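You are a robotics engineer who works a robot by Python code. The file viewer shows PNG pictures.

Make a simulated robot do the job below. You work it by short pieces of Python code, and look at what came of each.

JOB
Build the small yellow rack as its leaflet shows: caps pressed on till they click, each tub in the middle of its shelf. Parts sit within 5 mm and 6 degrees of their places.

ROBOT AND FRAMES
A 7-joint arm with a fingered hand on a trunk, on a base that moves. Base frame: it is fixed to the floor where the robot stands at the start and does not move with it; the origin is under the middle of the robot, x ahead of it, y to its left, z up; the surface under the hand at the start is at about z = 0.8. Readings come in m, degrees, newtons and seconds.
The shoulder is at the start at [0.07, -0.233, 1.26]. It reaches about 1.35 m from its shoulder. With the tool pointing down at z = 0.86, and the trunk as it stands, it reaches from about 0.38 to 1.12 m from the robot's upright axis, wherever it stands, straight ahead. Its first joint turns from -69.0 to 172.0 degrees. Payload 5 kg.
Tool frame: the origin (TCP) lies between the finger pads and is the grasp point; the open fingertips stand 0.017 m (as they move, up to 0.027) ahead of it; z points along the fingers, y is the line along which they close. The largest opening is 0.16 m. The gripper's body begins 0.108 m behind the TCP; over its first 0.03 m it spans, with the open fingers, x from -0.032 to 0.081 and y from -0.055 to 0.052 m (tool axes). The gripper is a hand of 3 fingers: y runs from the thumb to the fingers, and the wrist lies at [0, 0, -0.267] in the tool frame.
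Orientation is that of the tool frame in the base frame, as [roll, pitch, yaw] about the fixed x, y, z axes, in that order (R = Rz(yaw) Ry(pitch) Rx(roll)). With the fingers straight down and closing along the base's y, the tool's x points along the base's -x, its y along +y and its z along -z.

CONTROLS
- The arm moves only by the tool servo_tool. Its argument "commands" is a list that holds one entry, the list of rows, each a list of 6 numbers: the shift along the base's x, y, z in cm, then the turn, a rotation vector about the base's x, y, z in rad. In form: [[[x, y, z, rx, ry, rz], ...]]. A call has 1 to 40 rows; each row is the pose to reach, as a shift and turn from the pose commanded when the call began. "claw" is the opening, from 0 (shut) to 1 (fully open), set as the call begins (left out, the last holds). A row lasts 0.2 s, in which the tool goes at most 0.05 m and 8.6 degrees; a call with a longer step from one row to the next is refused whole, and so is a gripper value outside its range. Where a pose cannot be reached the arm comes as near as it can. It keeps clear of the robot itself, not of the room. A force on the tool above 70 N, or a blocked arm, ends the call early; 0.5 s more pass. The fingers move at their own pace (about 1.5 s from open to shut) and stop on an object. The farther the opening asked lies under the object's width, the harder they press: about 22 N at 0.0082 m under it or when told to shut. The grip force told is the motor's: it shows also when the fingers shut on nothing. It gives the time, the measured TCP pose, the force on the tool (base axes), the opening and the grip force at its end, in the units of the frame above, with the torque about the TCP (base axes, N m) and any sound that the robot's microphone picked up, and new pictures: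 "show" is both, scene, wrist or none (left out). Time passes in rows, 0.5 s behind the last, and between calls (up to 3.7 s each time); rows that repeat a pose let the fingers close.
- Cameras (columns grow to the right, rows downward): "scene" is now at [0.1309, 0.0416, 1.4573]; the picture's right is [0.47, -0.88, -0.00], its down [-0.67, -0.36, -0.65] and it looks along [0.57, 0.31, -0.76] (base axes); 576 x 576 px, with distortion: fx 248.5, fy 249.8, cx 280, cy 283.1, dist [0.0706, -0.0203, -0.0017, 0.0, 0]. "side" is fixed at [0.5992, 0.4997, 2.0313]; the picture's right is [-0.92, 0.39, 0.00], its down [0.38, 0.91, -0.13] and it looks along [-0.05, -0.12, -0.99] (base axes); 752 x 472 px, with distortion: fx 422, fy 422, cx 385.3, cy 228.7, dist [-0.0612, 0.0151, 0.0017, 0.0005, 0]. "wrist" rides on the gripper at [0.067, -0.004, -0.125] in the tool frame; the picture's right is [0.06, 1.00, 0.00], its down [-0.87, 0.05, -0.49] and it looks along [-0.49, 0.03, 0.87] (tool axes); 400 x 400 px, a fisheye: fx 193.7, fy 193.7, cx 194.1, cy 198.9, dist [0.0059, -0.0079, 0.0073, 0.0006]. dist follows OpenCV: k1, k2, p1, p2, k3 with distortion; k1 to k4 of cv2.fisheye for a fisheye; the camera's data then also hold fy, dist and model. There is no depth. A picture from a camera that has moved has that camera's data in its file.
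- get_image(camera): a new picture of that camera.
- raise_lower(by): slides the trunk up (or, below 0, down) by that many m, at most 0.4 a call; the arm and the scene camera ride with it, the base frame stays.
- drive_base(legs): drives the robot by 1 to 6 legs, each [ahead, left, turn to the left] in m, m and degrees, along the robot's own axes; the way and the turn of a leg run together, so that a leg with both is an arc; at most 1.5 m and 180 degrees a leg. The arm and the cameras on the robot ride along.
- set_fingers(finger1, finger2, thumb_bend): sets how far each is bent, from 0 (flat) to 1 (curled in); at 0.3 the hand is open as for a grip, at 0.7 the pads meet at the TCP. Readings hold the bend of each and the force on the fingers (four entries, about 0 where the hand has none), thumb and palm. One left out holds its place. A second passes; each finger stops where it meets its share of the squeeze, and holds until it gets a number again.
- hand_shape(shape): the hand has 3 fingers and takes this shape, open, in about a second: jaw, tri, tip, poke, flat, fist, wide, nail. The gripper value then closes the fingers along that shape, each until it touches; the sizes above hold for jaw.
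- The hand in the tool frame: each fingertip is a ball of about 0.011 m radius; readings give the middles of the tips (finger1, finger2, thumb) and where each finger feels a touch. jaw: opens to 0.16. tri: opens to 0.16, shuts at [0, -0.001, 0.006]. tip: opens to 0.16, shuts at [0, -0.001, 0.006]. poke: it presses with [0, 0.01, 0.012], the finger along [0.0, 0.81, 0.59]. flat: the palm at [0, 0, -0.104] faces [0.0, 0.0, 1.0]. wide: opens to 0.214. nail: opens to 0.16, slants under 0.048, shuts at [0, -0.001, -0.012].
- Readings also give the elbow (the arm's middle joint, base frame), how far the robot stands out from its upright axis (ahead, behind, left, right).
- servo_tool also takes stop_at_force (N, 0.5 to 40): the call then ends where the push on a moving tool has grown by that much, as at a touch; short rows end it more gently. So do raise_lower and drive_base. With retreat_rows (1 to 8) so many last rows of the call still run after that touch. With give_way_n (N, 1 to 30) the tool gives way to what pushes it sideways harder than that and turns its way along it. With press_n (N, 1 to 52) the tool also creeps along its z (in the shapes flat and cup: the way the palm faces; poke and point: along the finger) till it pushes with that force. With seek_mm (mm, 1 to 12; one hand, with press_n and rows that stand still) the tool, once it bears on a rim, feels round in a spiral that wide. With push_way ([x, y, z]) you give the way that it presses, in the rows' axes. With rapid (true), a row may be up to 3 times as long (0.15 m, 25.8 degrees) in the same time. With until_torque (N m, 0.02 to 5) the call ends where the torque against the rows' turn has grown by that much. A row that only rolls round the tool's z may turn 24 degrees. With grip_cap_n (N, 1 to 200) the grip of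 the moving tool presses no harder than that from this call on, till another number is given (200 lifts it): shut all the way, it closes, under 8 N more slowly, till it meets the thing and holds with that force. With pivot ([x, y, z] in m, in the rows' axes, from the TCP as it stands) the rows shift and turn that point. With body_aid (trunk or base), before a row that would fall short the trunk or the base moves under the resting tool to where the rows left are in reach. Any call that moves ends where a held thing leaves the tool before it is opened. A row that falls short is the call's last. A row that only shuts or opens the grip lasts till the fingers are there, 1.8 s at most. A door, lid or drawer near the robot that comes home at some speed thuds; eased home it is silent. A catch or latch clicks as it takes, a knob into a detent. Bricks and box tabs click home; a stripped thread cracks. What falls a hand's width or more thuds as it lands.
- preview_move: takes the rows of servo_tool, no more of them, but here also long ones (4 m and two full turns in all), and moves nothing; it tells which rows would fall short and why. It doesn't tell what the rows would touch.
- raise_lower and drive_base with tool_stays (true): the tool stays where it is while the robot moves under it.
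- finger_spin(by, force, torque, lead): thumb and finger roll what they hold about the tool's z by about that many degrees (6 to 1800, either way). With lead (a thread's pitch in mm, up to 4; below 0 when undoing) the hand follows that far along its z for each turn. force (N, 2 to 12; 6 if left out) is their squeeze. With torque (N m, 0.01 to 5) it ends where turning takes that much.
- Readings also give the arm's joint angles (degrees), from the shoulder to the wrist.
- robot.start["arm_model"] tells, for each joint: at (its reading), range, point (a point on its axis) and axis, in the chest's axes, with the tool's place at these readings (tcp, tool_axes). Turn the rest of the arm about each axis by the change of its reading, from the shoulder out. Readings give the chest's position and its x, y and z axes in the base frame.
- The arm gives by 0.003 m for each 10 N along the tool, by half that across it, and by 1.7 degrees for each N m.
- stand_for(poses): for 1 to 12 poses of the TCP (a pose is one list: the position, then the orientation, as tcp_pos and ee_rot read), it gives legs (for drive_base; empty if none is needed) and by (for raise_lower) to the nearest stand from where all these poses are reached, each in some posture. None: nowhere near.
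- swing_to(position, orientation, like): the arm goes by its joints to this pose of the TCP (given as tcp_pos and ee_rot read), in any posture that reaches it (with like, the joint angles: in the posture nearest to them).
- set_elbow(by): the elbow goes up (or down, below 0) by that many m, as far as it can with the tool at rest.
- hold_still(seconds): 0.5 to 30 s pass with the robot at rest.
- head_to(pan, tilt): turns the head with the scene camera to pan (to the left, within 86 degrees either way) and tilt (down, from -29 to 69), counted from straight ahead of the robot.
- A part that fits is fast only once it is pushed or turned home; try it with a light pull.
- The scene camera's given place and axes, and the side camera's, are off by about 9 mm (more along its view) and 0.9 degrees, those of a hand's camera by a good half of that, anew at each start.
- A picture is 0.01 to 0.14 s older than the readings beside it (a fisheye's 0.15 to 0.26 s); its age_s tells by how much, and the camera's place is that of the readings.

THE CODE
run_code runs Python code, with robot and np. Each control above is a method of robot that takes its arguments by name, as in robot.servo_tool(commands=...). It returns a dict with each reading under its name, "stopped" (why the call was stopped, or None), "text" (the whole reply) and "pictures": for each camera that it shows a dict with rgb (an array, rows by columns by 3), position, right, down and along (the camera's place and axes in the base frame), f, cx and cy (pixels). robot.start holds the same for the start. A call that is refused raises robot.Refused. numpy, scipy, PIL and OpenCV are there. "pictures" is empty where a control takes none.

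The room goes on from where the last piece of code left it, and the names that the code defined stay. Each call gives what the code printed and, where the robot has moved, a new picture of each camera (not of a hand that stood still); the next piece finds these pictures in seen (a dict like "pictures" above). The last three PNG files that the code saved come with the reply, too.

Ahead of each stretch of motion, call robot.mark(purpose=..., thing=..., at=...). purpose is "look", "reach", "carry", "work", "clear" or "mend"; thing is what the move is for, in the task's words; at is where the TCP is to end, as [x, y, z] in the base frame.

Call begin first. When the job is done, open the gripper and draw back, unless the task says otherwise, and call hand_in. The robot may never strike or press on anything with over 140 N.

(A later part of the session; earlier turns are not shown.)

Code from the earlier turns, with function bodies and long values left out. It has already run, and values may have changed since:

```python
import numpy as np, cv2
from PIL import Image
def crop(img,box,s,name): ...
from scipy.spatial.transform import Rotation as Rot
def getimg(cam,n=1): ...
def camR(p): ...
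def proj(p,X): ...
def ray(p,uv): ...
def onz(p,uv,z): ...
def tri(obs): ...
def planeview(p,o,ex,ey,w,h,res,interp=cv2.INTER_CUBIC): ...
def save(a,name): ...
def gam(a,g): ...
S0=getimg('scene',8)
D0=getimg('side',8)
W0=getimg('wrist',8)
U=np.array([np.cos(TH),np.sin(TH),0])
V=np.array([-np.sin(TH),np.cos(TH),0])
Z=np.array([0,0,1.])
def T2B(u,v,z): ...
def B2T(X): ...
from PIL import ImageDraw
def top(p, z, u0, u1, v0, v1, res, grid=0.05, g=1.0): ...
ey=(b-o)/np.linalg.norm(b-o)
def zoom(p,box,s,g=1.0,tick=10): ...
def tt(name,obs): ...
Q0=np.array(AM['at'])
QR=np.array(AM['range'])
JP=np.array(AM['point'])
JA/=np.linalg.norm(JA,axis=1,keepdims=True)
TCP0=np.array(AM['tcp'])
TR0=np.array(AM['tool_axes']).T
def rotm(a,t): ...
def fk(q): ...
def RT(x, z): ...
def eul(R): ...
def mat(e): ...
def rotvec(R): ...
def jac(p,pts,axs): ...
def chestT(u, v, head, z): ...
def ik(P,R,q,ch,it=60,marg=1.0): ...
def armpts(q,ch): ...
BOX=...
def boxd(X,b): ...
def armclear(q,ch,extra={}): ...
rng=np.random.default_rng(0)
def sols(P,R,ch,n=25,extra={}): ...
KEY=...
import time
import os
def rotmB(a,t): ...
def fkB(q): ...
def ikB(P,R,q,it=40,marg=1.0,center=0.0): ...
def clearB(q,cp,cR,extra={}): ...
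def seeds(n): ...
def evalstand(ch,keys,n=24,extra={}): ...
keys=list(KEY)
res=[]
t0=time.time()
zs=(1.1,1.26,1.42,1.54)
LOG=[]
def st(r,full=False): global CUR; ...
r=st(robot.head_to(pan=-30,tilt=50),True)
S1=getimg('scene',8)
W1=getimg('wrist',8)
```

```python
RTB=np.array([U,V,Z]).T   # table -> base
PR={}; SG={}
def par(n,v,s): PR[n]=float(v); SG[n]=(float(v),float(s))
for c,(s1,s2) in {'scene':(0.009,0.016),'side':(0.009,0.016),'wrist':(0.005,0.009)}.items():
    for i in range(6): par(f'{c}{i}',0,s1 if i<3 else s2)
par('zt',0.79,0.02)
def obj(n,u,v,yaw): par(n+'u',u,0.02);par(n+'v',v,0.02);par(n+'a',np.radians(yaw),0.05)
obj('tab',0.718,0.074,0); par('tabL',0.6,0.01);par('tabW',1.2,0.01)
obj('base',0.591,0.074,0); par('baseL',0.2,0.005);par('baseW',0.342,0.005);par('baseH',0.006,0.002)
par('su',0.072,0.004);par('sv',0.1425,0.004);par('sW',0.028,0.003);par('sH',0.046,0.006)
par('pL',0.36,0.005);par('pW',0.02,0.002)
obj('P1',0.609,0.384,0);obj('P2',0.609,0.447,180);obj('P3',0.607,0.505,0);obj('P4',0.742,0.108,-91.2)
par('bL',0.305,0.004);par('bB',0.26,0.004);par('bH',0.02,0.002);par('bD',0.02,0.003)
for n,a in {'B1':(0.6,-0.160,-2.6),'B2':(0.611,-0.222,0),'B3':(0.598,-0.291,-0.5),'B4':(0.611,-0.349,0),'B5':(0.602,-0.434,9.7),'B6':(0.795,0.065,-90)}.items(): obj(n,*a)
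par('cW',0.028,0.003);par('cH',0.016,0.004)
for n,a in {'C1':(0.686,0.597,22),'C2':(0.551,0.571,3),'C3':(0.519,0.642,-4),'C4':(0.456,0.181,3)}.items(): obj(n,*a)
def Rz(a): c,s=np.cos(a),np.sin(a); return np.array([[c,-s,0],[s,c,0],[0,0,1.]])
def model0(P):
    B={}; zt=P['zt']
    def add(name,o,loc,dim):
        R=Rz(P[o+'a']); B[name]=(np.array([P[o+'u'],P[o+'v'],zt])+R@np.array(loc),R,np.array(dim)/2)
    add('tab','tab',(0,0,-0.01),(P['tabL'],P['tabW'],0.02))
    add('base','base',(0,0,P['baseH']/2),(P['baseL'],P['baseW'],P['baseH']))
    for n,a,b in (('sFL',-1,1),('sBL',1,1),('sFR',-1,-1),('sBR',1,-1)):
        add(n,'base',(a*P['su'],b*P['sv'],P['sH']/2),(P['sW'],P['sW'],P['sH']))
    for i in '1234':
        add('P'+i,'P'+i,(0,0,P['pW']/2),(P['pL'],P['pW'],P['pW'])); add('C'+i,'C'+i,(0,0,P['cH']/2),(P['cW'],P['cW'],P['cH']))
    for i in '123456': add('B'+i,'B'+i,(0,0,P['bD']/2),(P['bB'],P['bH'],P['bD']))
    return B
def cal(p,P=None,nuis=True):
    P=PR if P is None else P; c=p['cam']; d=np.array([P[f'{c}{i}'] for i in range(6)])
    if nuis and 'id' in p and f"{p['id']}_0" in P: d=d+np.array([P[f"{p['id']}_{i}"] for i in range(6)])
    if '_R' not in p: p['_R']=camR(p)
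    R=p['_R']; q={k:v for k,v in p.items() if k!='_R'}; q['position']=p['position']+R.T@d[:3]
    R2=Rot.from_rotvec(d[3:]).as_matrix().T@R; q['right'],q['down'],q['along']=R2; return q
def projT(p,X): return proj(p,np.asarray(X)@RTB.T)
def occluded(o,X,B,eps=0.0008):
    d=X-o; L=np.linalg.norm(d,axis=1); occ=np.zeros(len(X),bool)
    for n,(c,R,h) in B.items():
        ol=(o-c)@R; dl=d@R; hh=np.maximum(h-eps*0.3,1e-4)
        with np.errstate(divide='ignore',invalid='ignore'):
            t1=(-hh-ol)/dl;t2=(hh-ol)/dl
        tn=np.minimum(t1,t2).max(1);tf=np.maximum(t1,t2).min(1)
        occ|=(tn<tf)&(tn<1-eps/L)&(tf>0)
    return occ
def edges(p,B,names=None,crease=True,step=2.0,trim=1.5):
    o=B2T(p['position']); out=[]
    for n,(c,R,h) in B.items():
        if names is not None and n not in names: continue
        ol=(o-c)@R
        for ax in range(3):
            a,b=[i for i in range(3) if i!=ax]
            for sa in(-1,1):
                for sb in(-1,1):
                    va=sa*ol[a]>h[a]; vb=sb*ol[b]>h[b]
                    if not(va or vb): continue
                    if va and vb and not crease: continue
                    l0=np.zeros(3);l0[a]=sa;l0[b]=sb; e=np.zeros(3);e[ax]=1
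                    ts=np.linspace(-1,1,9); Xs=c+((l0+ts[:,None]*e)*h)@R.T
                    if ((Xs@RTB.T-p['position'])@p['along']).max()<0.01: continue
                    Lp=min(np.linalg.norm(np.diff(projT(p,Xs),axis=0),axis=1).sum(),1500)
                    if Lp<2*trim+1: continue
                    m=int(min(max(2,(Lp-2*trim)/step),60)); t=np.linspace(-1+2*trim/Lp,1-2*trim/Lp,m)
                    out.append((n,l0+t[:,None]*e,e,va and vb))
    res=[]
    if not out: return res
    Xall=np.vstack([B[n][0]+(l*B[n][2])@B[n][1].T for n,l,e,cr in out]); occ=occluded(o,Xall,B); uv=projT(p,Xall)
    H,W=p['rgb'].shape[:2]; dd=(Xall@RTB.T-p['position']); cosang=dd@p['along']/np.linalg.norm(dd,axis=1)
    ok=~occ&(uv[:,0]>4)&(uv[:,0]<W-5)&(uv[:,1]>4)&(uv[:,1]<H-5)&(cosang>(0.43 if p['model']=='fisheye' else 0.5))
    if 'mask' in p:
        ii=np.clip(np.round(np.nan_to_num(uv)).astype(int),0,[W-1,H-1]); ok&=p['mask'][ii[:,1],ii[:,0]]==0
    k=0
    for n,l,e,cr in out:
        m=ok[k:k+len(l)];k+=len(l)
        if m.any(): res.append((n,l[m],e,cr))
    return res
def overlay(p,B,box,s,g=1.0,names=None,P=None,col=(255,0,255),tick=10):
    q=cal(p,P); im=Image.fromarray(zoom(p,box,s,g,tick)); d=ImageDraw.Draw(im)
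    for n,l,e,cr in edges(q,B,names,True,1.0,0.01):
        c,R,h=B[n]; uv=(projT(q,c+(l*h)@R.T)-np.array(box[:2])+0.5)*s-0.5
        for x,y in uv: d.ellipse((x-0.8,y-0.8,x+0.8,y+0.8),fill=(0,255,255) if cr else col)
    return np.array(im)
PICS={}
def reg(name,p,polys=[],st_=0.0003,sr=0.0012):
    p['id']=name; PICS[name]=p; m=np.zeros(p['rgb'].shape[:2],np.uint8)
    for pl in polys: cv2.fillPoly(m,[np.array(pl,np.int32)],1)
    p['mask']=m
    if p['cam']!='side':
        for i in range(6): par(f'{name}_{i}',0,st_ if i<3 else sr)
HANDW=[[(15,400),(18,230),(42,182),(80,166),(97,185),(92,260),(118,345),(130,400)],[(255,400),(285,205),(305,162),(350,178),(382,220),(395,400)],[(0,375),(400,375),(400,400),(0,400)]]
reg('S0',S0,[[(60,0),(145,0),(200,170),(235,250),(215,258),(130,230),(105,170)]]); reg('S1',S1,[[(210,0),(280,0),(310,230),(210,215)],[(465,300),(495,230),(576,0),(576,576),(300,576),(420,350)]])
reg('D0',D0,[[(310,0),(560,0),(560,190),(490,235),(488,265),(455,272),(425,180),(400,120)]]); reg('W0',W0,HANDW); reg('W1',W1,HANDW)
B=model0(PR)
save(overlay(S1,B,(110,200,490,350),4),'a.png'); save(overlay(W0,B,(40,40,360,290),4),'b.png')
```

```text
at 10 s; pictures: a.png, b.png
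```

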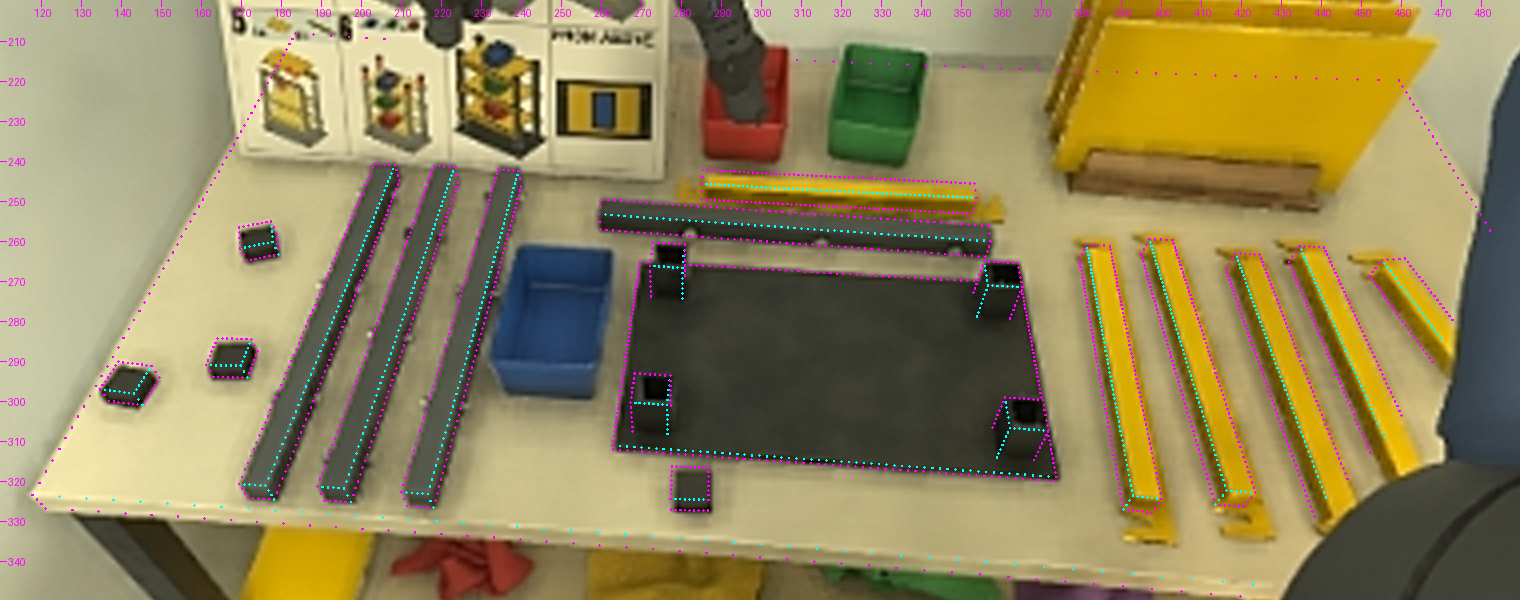

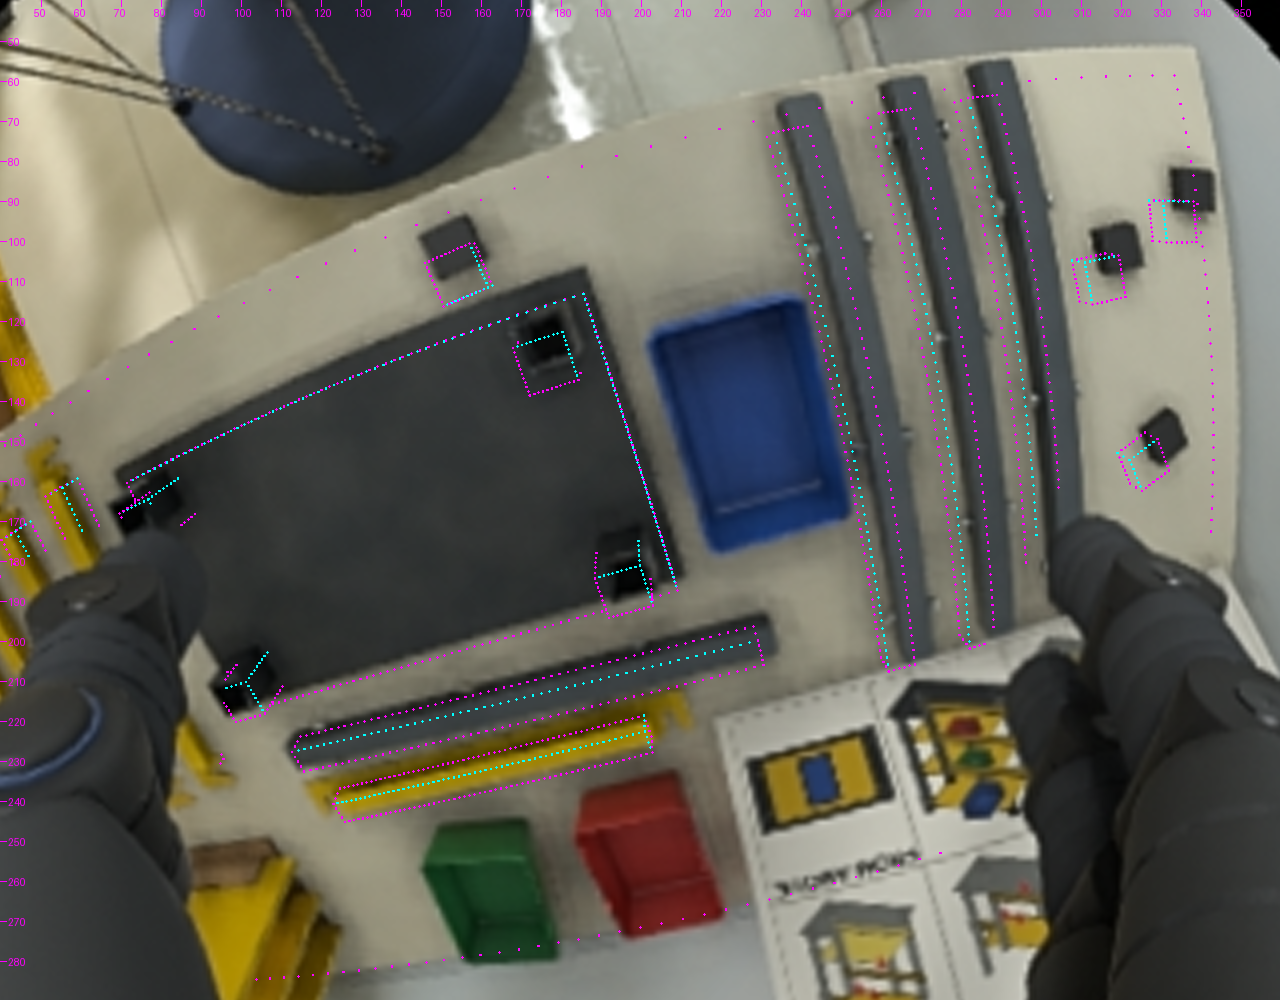

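```python
from scipy.ndimage import map_coordinates, gaussian_filter
def measure(p,B,names,rad,crease,minG,P=None,step=2.0):
    q=cal(p,P); E=edges(q,B,names,crease,step); obs=[]
    if '_g' not in p:
        a=p.get('f32',p['rgb'].astype(np.float32)); p['_g']=np.stack([gaussian_filter(a[...,i],0.45) for i in range(3)])
    ds=np.arange(-rad-0.75,rad+0.76,0.25)
    for n,l,e,cr in E:
        c,R,h=B[n]; X=c+(l*h)@R.T; uv=projT(q,X); t=projT(q,X+R@e*1e-4)-uv; t/=np.linalg.norm(t,axis=1,keepdims=True); nr=np.stack([-t[:,1],t[:,0]],1)
        prof=0
        for k in(-0.7,0,0.7):
            S=uv[:,None]+ds[None,:,None]*nr[:,None]+k*t[:,None]
            prof=prof+np.stack([map_coordinates(g,[S[...,1],S[...,0]],order=1,mode='nearest') for g in p['_g']],-1)/3
        G=np.linalg.norm(prof[:,4:]-prof[:,:-4],axis=-1)/np.sqrt(3); dd=ds[2:-2]
        i=(G*np.exp(-0.5*(dd/(rad*1.2))**2))[:,1:-1].argmax(1)+1; ar=np.arange(len(i))
        for _ in range(3):
            i=np.clip(i+(G[ar,i+1]>G[ar,i])*1-(G[ar,i-1]>G[ar,i])*1,1,len(dd)-2)
        g0,g1,g2=G[ar,i-1],G[ar,i],G[ar,i+1]; ok=(g1>=g0)&(g1>=g2)&(g1>minG)
        off=dd[i]+0.25*0.5*(g0-g2)/np.minimum(g0-2*g1+g2,-1e-6)
        if ok.any(): obs.append((n,l[ok],(uv+off[:,None]*nr)[ok],nr[ok],np.minimum(g1[ok]/30,1)*(0.6 if cr else 1)))
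    return obs
def resid(P,OBS,PTS,model):
    out=[]; Bc={}
    for p,obs in OBS:
        if not obs: continue
        key=p.get('state',0) if not p.get('own') else id(p)
        if key not in Bc: Bc[key]=model(P,p)
        B=Bc[key]; q=cal(p,P)
        X=np.vstack([B[n][0]+(l*B[n][2])@B[n][1].T for n,l,m,nr,w in obs]); uv=projT(q,X)
        out.append(((uv-np.vstack([o[2] for o in obs]))*np.vstack([o[3] for o in obs])).sum(1)*np.concatenate([o[4] for o in obs]))
    for p,n,l,m,w in PTS:
        c,R,h=model(P,p)[n]; out.append((projT(cal(p,P),c+R@(np.array(l)*h))-m)*w)
    return np.concatenate(out)
def solve(OBS,PTS,model,free,sig=0.5,its=3,show=False):
    for it in range(its):
        r=resid(PR,OBS,PTS,model); J=np.zeros((len(r),len(free)))
        for j,n in enumerate(free):
            o=PR[n];PR[n]=o+1e-5; J[:,j]=(resid(PR,OBS,PTS,model)-r)/1e-5; PR[n]=o
        x0=np.array([PR[n]-SG[n][0] for n in free]); s=np.array([SG[n][1] for n in free]); dx=np.zeros(len(free))
        for k in range(6):
            w=1/(1+((r+J@dx)/sig)**2)/sig**2/3
            H=J.T@(J*w[:,None])+np.diag(1/s**2); dx=-np.linalg.solve(H,J.T@(w*r)+x0/s**2)
        for n,d in zip(free,dx): PR[n]+=d
    r=resid(PR,OBS,PTS,model); sd=dict(zip(free,np.sqrt(np.diag(np.linalg.inv(H)))))
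    if show: print('n',len(r),'mad',np.median(np.abs(r)).round(3))
    return sd
def fit(pics,model,free,rads=(2.5,1.5,1.0),PTS=[],names=None,crease=False,minG=6,its=1,show=True):
    for rad in rads:
        OBS=[(p,measure(p,model(PR,p),p.get('names',names) if names is None else names,rad,crease,minG)) for p in pics]
        sd=solve(OBS,PTS,model,free,max(0.35,rad/3),its,show)
    return sd
def pr(names,sd=None,k=1000):
    print('  '.join(f"{n}={PR[n]*k:.1f}"+(f"±{sd[n]*k:.1f}" if sd and n in sd else '') for n in names))
M0=lambda P,p:model0(P)
z4=lambda x,y:(x/4+39.625,y/4+39.625)
PTS=[(W0,'base',(-1,1,1),z4(587,267),3),(W0,'base',(1,1,1),z4(686,578),3),(W0,'base',(-1,-1,1),z4(114,469),3),(W0,'tab',(-1,1,1),z4(1197,46),3),
 (W0,'C4',(0,0,0.7),z4(452,245),3),(W0,'C2',(0,0,0),z4(1118,247),3),(W0,'C3',(0,0,0),z4(1192,188),3),(W0,'C1',(0,0,0),z4(1164,435),3),(W0,'P4',(1,0,0),z4(290,748),2)]
solve([],PTS,M0,[f'wrist{i}' for i in range(6)],5,3,True); pr([f'wrist{i}' for i in range(6)])
t0=time.time(); free=list(PR)
sd=fit([S0,S1,D0,W0,W1],M0,free,(2.5,2,1.5,1.0,1.0)); print(time.time()-t0)
pr([n for n in free if '_' not in n],sd)
B=model0(PR)
save(overlay(S1,B,(110,200,490,350),4),'a.png'); save(overlay(W0,B,(40,40,360,290),4),'b.png'); save(overlay(D0,B,(210,30,580,390),4),'c.png')
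```

```text
n 18 mad 9.564
wrist0=-0.8  wrist1=3.5  wrist2=4.3  wrist3=-7.5  wrist4=-2.9  wrist5=0.3
n 4701 mad 0.224
n 5326 mad 0.181
n 5331 mad 0.151
n 5223 mad 0.13
n 5284 mad 0.12
4.931947469711304
scene0=-3.6±3.7  scene1=-7.2±3.7  scene2=-9.1±3.8  scene3=-4.6±1.4  scene4=0.0±2.5  scene5=-1.9±3.2  side0=2.5±4.1  side1=1.7±4.0  side2=-0.8±4.5  side3=6.3±2.3  side4=3.7±2.5  side5=-5.2±3.8  wrist0=-1.9±3.1  wrist1=4.9±3.4  wrist2=8.4±3.7  wrist3=-2.3±1.7  wrist4=-3.6±2.1  wrist5=4.0±3.5  zt=804.6±4.5  tabu=707.9±3.2  tabv=76.5±3.2  taba=3.6±3.8  tabL=590.7±2.2  tabW=1199.8±4.5  baseu=583.5±3.2  basev=76.7±3.1  basea=3.9±4.0  baseL=200.0±0.8  baseW=340.5±1.3  baseH=6.7±0.6  su=71.1±0.5  sv=141.8±0.7  sW=26.9±0.8  sH=45.5±1.0  pL=359.6±1.4  pW=21.5±0.1  P1u=602.1±3.2  P1v=384.6±3.1  P1a=3.6±4.0  P2u=601.6±3.3  P2v=446.7±3.1  P2a=3144.0±4.0  P3u=598.3±3.3  P3v=504.3±3.2  P3a=3.9±4.0  P4u=732.1±3.2  P4v=111.6±3.1  P4a=-1588.3±4.2  bL=305.0±4.0  bB=255.3±1.5  bH=19.2±0.3  bD=15.2±0.5  B1u=594.3±3.6  B1v=-158.1±3.4  B1a=-61.2±4.7  B2u=604.4±3.8  B2v=-223.7±3.5  B2a=4.0±4.7  B3u=590.9±4.0  B3v=-292.3±3.6  B3a=-8.2±4.8  B4u=604.1±4.0  B4v=-343.3±3.8  B4a=4.3±4.8  B5u=599.1±4.2  B5v=-427.6±4.0  B5a=192.8±5.2  B6u=785.3±3.3  B6v=69.1±3.4  B6a=-1566.4±4.8  cW=28.7±0.4  cH=13.4±0.8  C1u=673.3±3.5  C1v=595.5±3.4  C1a=393.5±30.7  C2u=540.8±3.4  C2v=570.5±3.3  C2a=84.6±27.3  C3u=508.5±3.5  C3v=642.2±3.5  C3a=-96.5±28.9  C4u=448.7±3.2  C4v=181.5±3.1  C4a=72.4±24.8
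at 10 s; pictures: a.png, b.png, c.png
```

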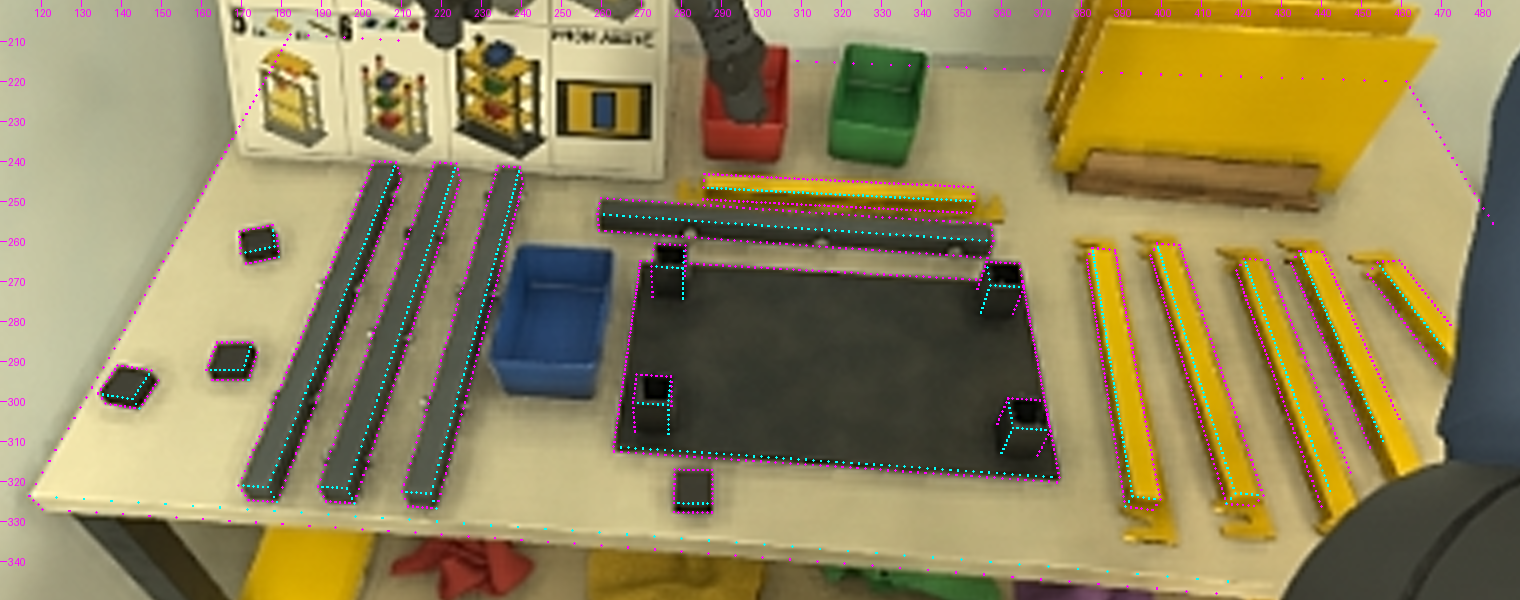

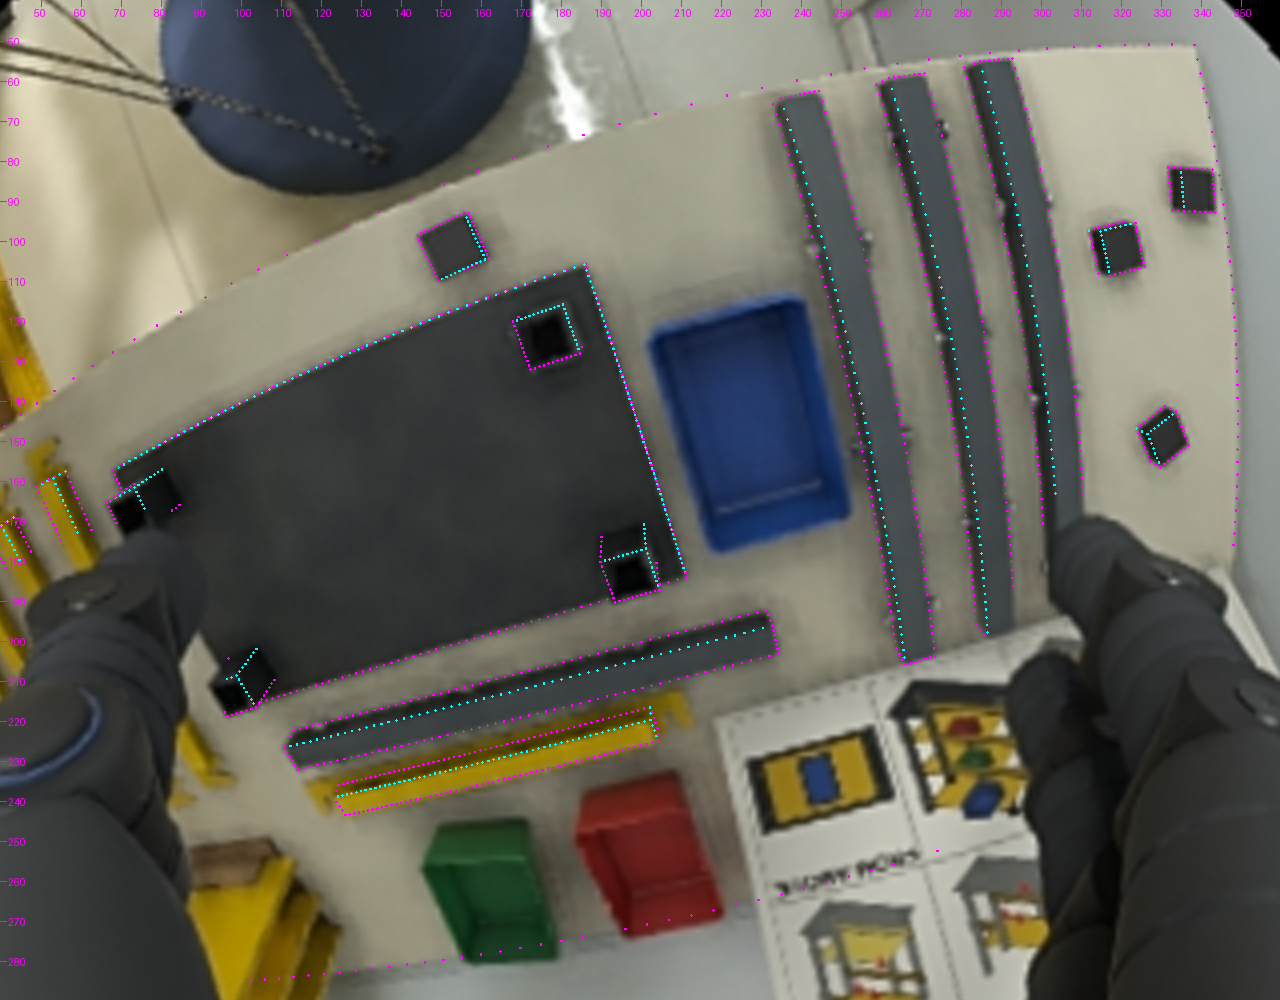

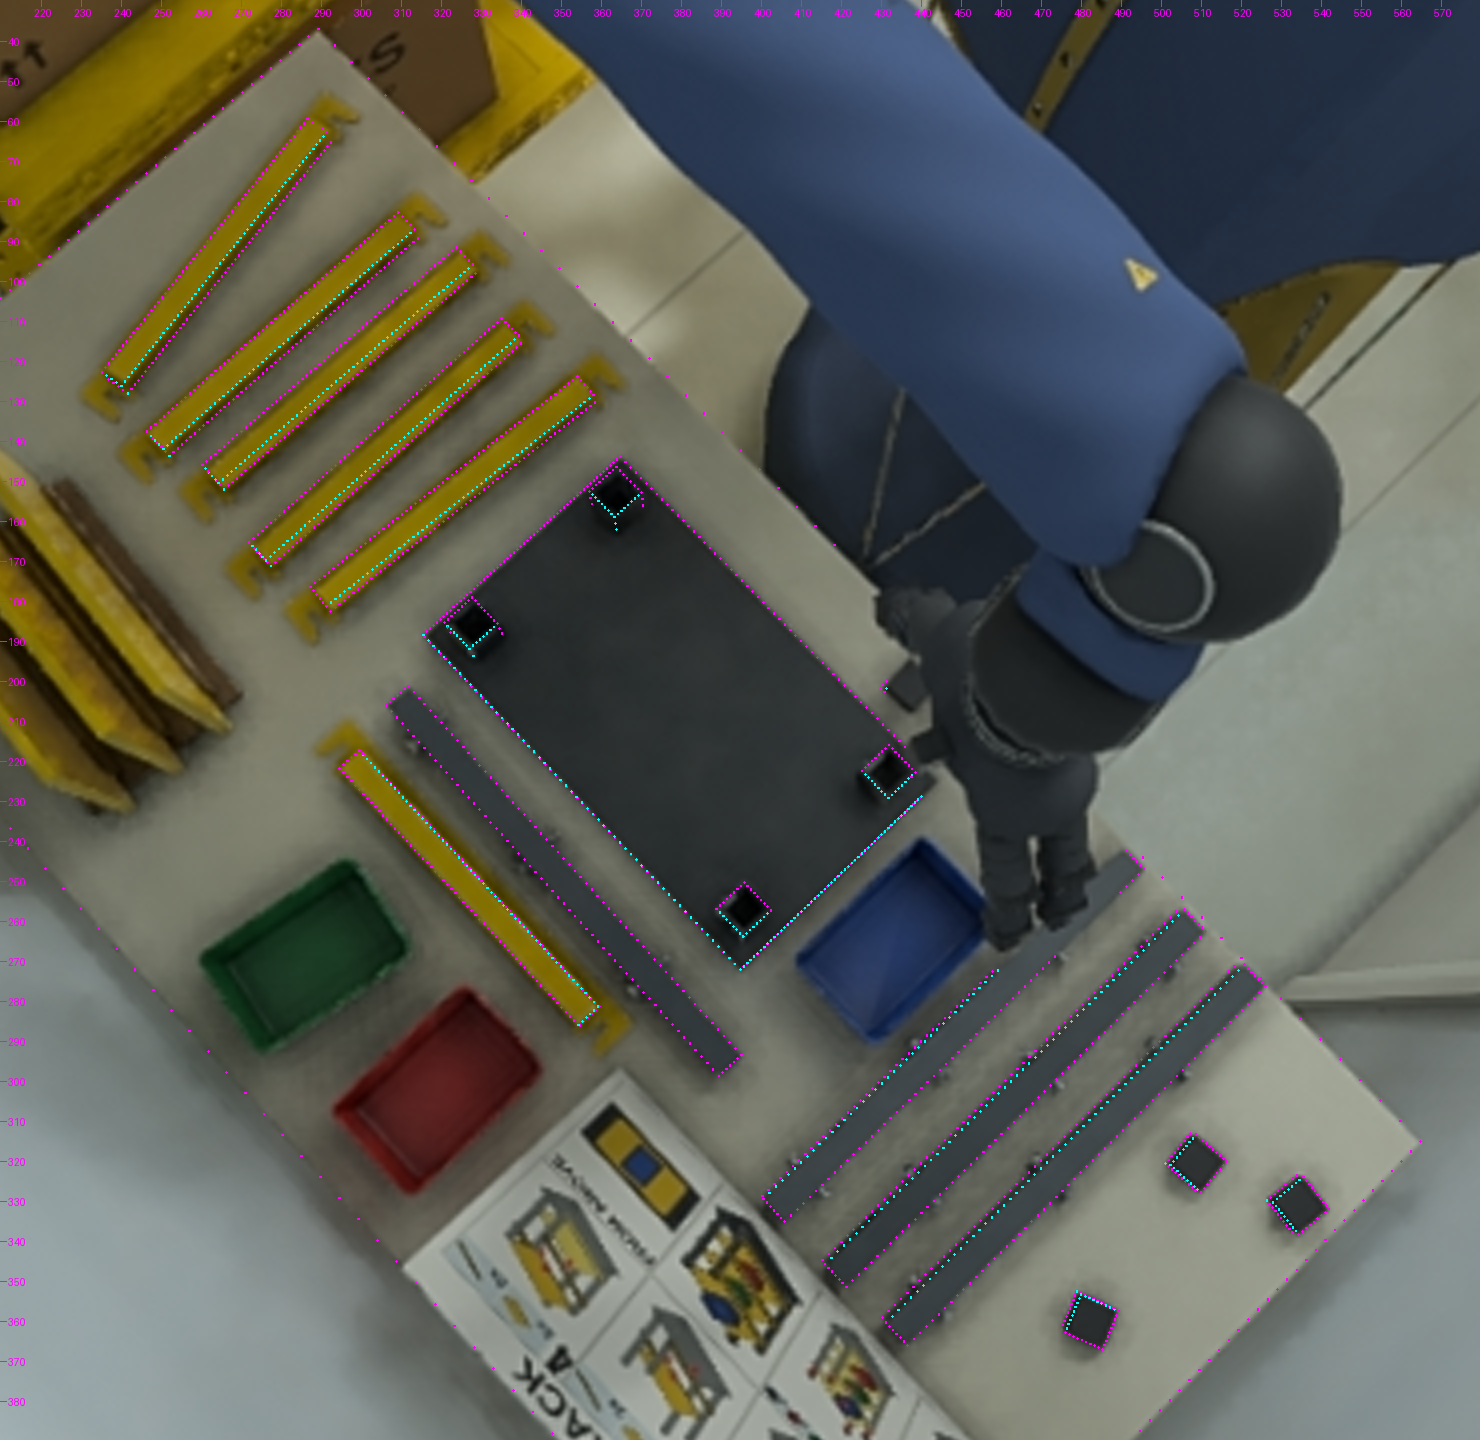

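```python
from scipy.spatial.transform import Slerp
from scipy.ndimage import gaussian_filter1d
ZT=0.802; BOX['table']=((0.412,1.01),(-0.53,0.68),(0,ZT)); BOX['tubs']=((0.835,0.97),(-0.04,0.2),(0,0.855)); BOX['stand']=((0.80,0.95),(-0.40,-0.14),(0,0.975))
def RX(x,z):
    x=np.array(x,float);z=np.array(z,float);z/=np.linalg.norm(z);x=x-z*(x@z);x/=np.linalg.norm(x);return np.array([x,np.cross(z,x),z]).T
def pose(r=None):
    r=CUR if r is None else r
    return B2T(np.array(r['tcp_pos'])),RTB.T@mat(r['ee_rot'])
def chest(r=None):
    r=CUR if r is None else r
    R=np.array(r['chest axes']).T; u,s,vt=np.linalg.svd(R); return np.array(r['chest position']),u@vt
def path(wps,v=0.042,w=7.5,blend=0.7,ease=True,start=None):
    p0,R0=pose() if start is None else start
    Ps=[p0];Rs=[R0]
    for wp in wps:
        Ps.append(np.array(wp[0],float)); Rs.append(Rs[-1] if len(wp)<2 or wp[1] is None else wp[1])
    vs=[wp[2] if len(wp)>2 else v for wp in wps]
    T=[0]
    for i in range(1,len(Ps)):
        T.append(T[-1]+max(np.linalg.norm(Ps[i]-Ps[i-1])/vs[i-1],np.degrees(np.linalg.norm(rotvec(Rs[i]@Rs[i-1].T)))/w,1e-3))
    T=np.array(T); pad=1.5*blend if ease else 0
    n=int(np.ceil(T[-1]+2*pad-1e-6)); sub=20
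    t=np.linspace(-pad,T[-1]+pad,n*sub+1); tc=np.clip(t,0,T[-1])
    P=np.stack([np.interp(tc,T,[p[k] for p in Ps]) for k in range(3)],1); Qn=Slerp(T,Rot.from_matrix(Rs))(tc).as_quat()
    for i in range(1,len(Qn)):
        if Qn[i]@Qn[i-1]<0: Qn[i]*=-1
    if ease and blend>0:
        sg=blend/(t[1]-t[0])*0.8; P=gaussian_filter1d(P,sg,axis=0,mode='nearest'); Qn=gaussian_filter1d(Qn,sg,axis=0,mode='nearest')
    P=P[sub::sub].copy();R=Rot.from_quat(Qn[sub::sub]).as_matrix(); P[-1]=Ps[-1];R[-1]=Rs[-1]
    return P,R
def torows(P,R,start=None):
    p0,R0=pose() if start is None else start
    return [[float(x) for x in np.r_[RTB@(p-p0)*100,RTB@rotvec(r@R0.T)]] for p,r in zip(P,R)]
def sim(P,R,q=None,ch=None,extra={},verbose=False):
    q=np.array(CUR['joint angles']) if q is None else q; ch=chest() if ch is None else ch; out=[]
    for p,r in zip(P,R):
        q,ok=ik(RTB@p,RTB@r,q,ch,30); out.append((q,ok,armclear(q,ch,extra)))
        if verbose: print(p.round(3),q.round(0),ok,out[-1][2],armpts(q,ch)[0][3].round(2))
    print('sim ok',all(o[1] for o in out),'clear',min(o[2] for o in out),'qend',q.round(0),'elbow',armpts(q,ch)[0][3].round(2),'rows',len(P))
    return out
def prev(P,R):
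    r=robot.preview_move(commands=[torows(P,R)]); print(r['text'].split('\nfingertips')[0]); return r
def run(P,R,**kw):
    rows=torows(P,R); assert len(rows)<=40,len(rows)
    return st(robot.servo_tool(commands=[rows],**kw))
def go(wps,v=0.042,w=7.5,blend=0.7,**kw):
    P,R=path(wps,v,w,blend); return run(P,R,**kw)
def mark(purpose,thing,at): robot.mark(purpose=purpose,thing=thing,at=[float(x) for x in RTB@np.array(at,float)])
def snap(name=None,n=4,cams=('wrist','scene','side')):
    out=[]
    for c in cams:
        p=getimg(c,n); p['pose']=pose(); p['tips']=np.array(CUR['fingertips']); p['q']=np.array(CUR['joint angles']); p['ch']=chest(); out.append(p)
    return out
Rp2=Rz(PR['P2a']-np.pi)@RX((-1,0,0),(0,0,-1))
tgt=np.array([0.629,PR['P2v'],0.875])
P,R=path([((0.615,0.43,0.97),Rp2),(tgt,Rp2)]); sim(P,R); prev(P,R)
mark('reach','post',tgt); r=run(P,R,claw=0.2); print(r['fingertips'],r['bend'],B2T(np.array(r['elbow'])))
W2,S2,D2=snap()
```

```text
sim ok True clear (0.143, 'table') qend [ 106.   29. -118.  102.  -68.   10.  106.] elbow [0.66 0.05 1.38] rows 11
every row is in reach
t 13.1 tcpT [0.6255 0.4485 0.8755] rot [179.9, 0.1, -159.2] F [ 0.1  1.3 -0.4] M [0.   0.01 0.03] w 0.0324 g 0.2 q [111.0, 26.7, -124.3, 104.1, -62.1, 12.1, 109.4] chz 1.2595 stopped None
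[[0.0144, 0.0263, 0.0062], [-0.015, 0.0258, 0.0061], [-0.0002, -0.0279, 0.0043]] [0.62, 0.62, 0.62] [0.6494 0.0608 1.4256]
at 13 s; pictures: scene, wrist, side
```

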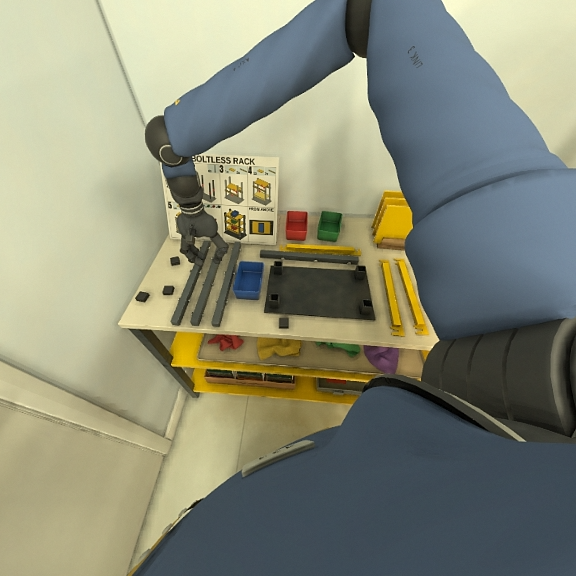

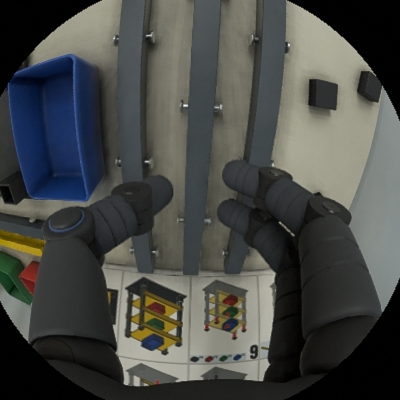

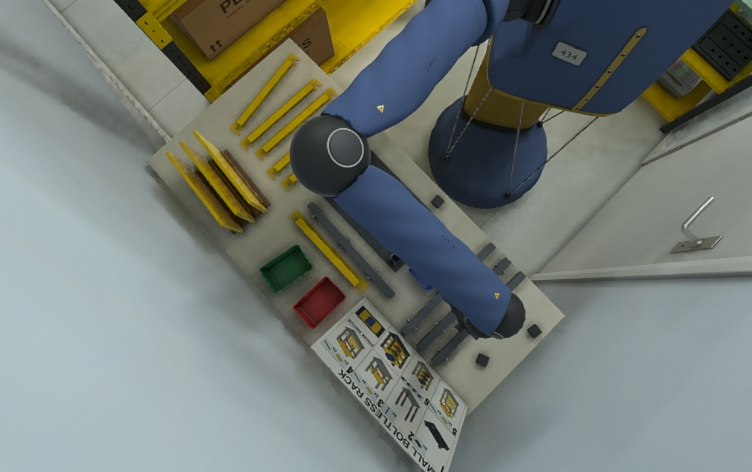

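```python
HANDN=[[(20,400),(25,290),(38,215),(105,185),(165,170),(178,192),(150,228),(105,262),(110,330),(130,400)],[(258,400),(265,285),(212,215),(218,168),(240,155),(290,168),(355,205),(392,290),(392,400)],[(0,375),(400,375),(400,400),(0,400)]]
reg('W2',W2,HANDN)
B=model0(PR)
save(overlay(W2,B,(0,0,400,400),4,0.7,tick=20),'a.png')
q=cal(W2); 
o=np.array([0.8096,0.562,1.0576]); b=np.array([0.6691,0.5105,0.7954]); sh=T2B(-0.010,0.002,0.014)
save(planeview(q,o+sh+V*0.46-ey*0.01,-V,ey,1600,1070,0.0003),'b.png')
save(zoom(S2,(150,150,270,300),8,0.7),'c.png')
```

```text
at 13 s; pictures: a.png, b.png, c.png
```

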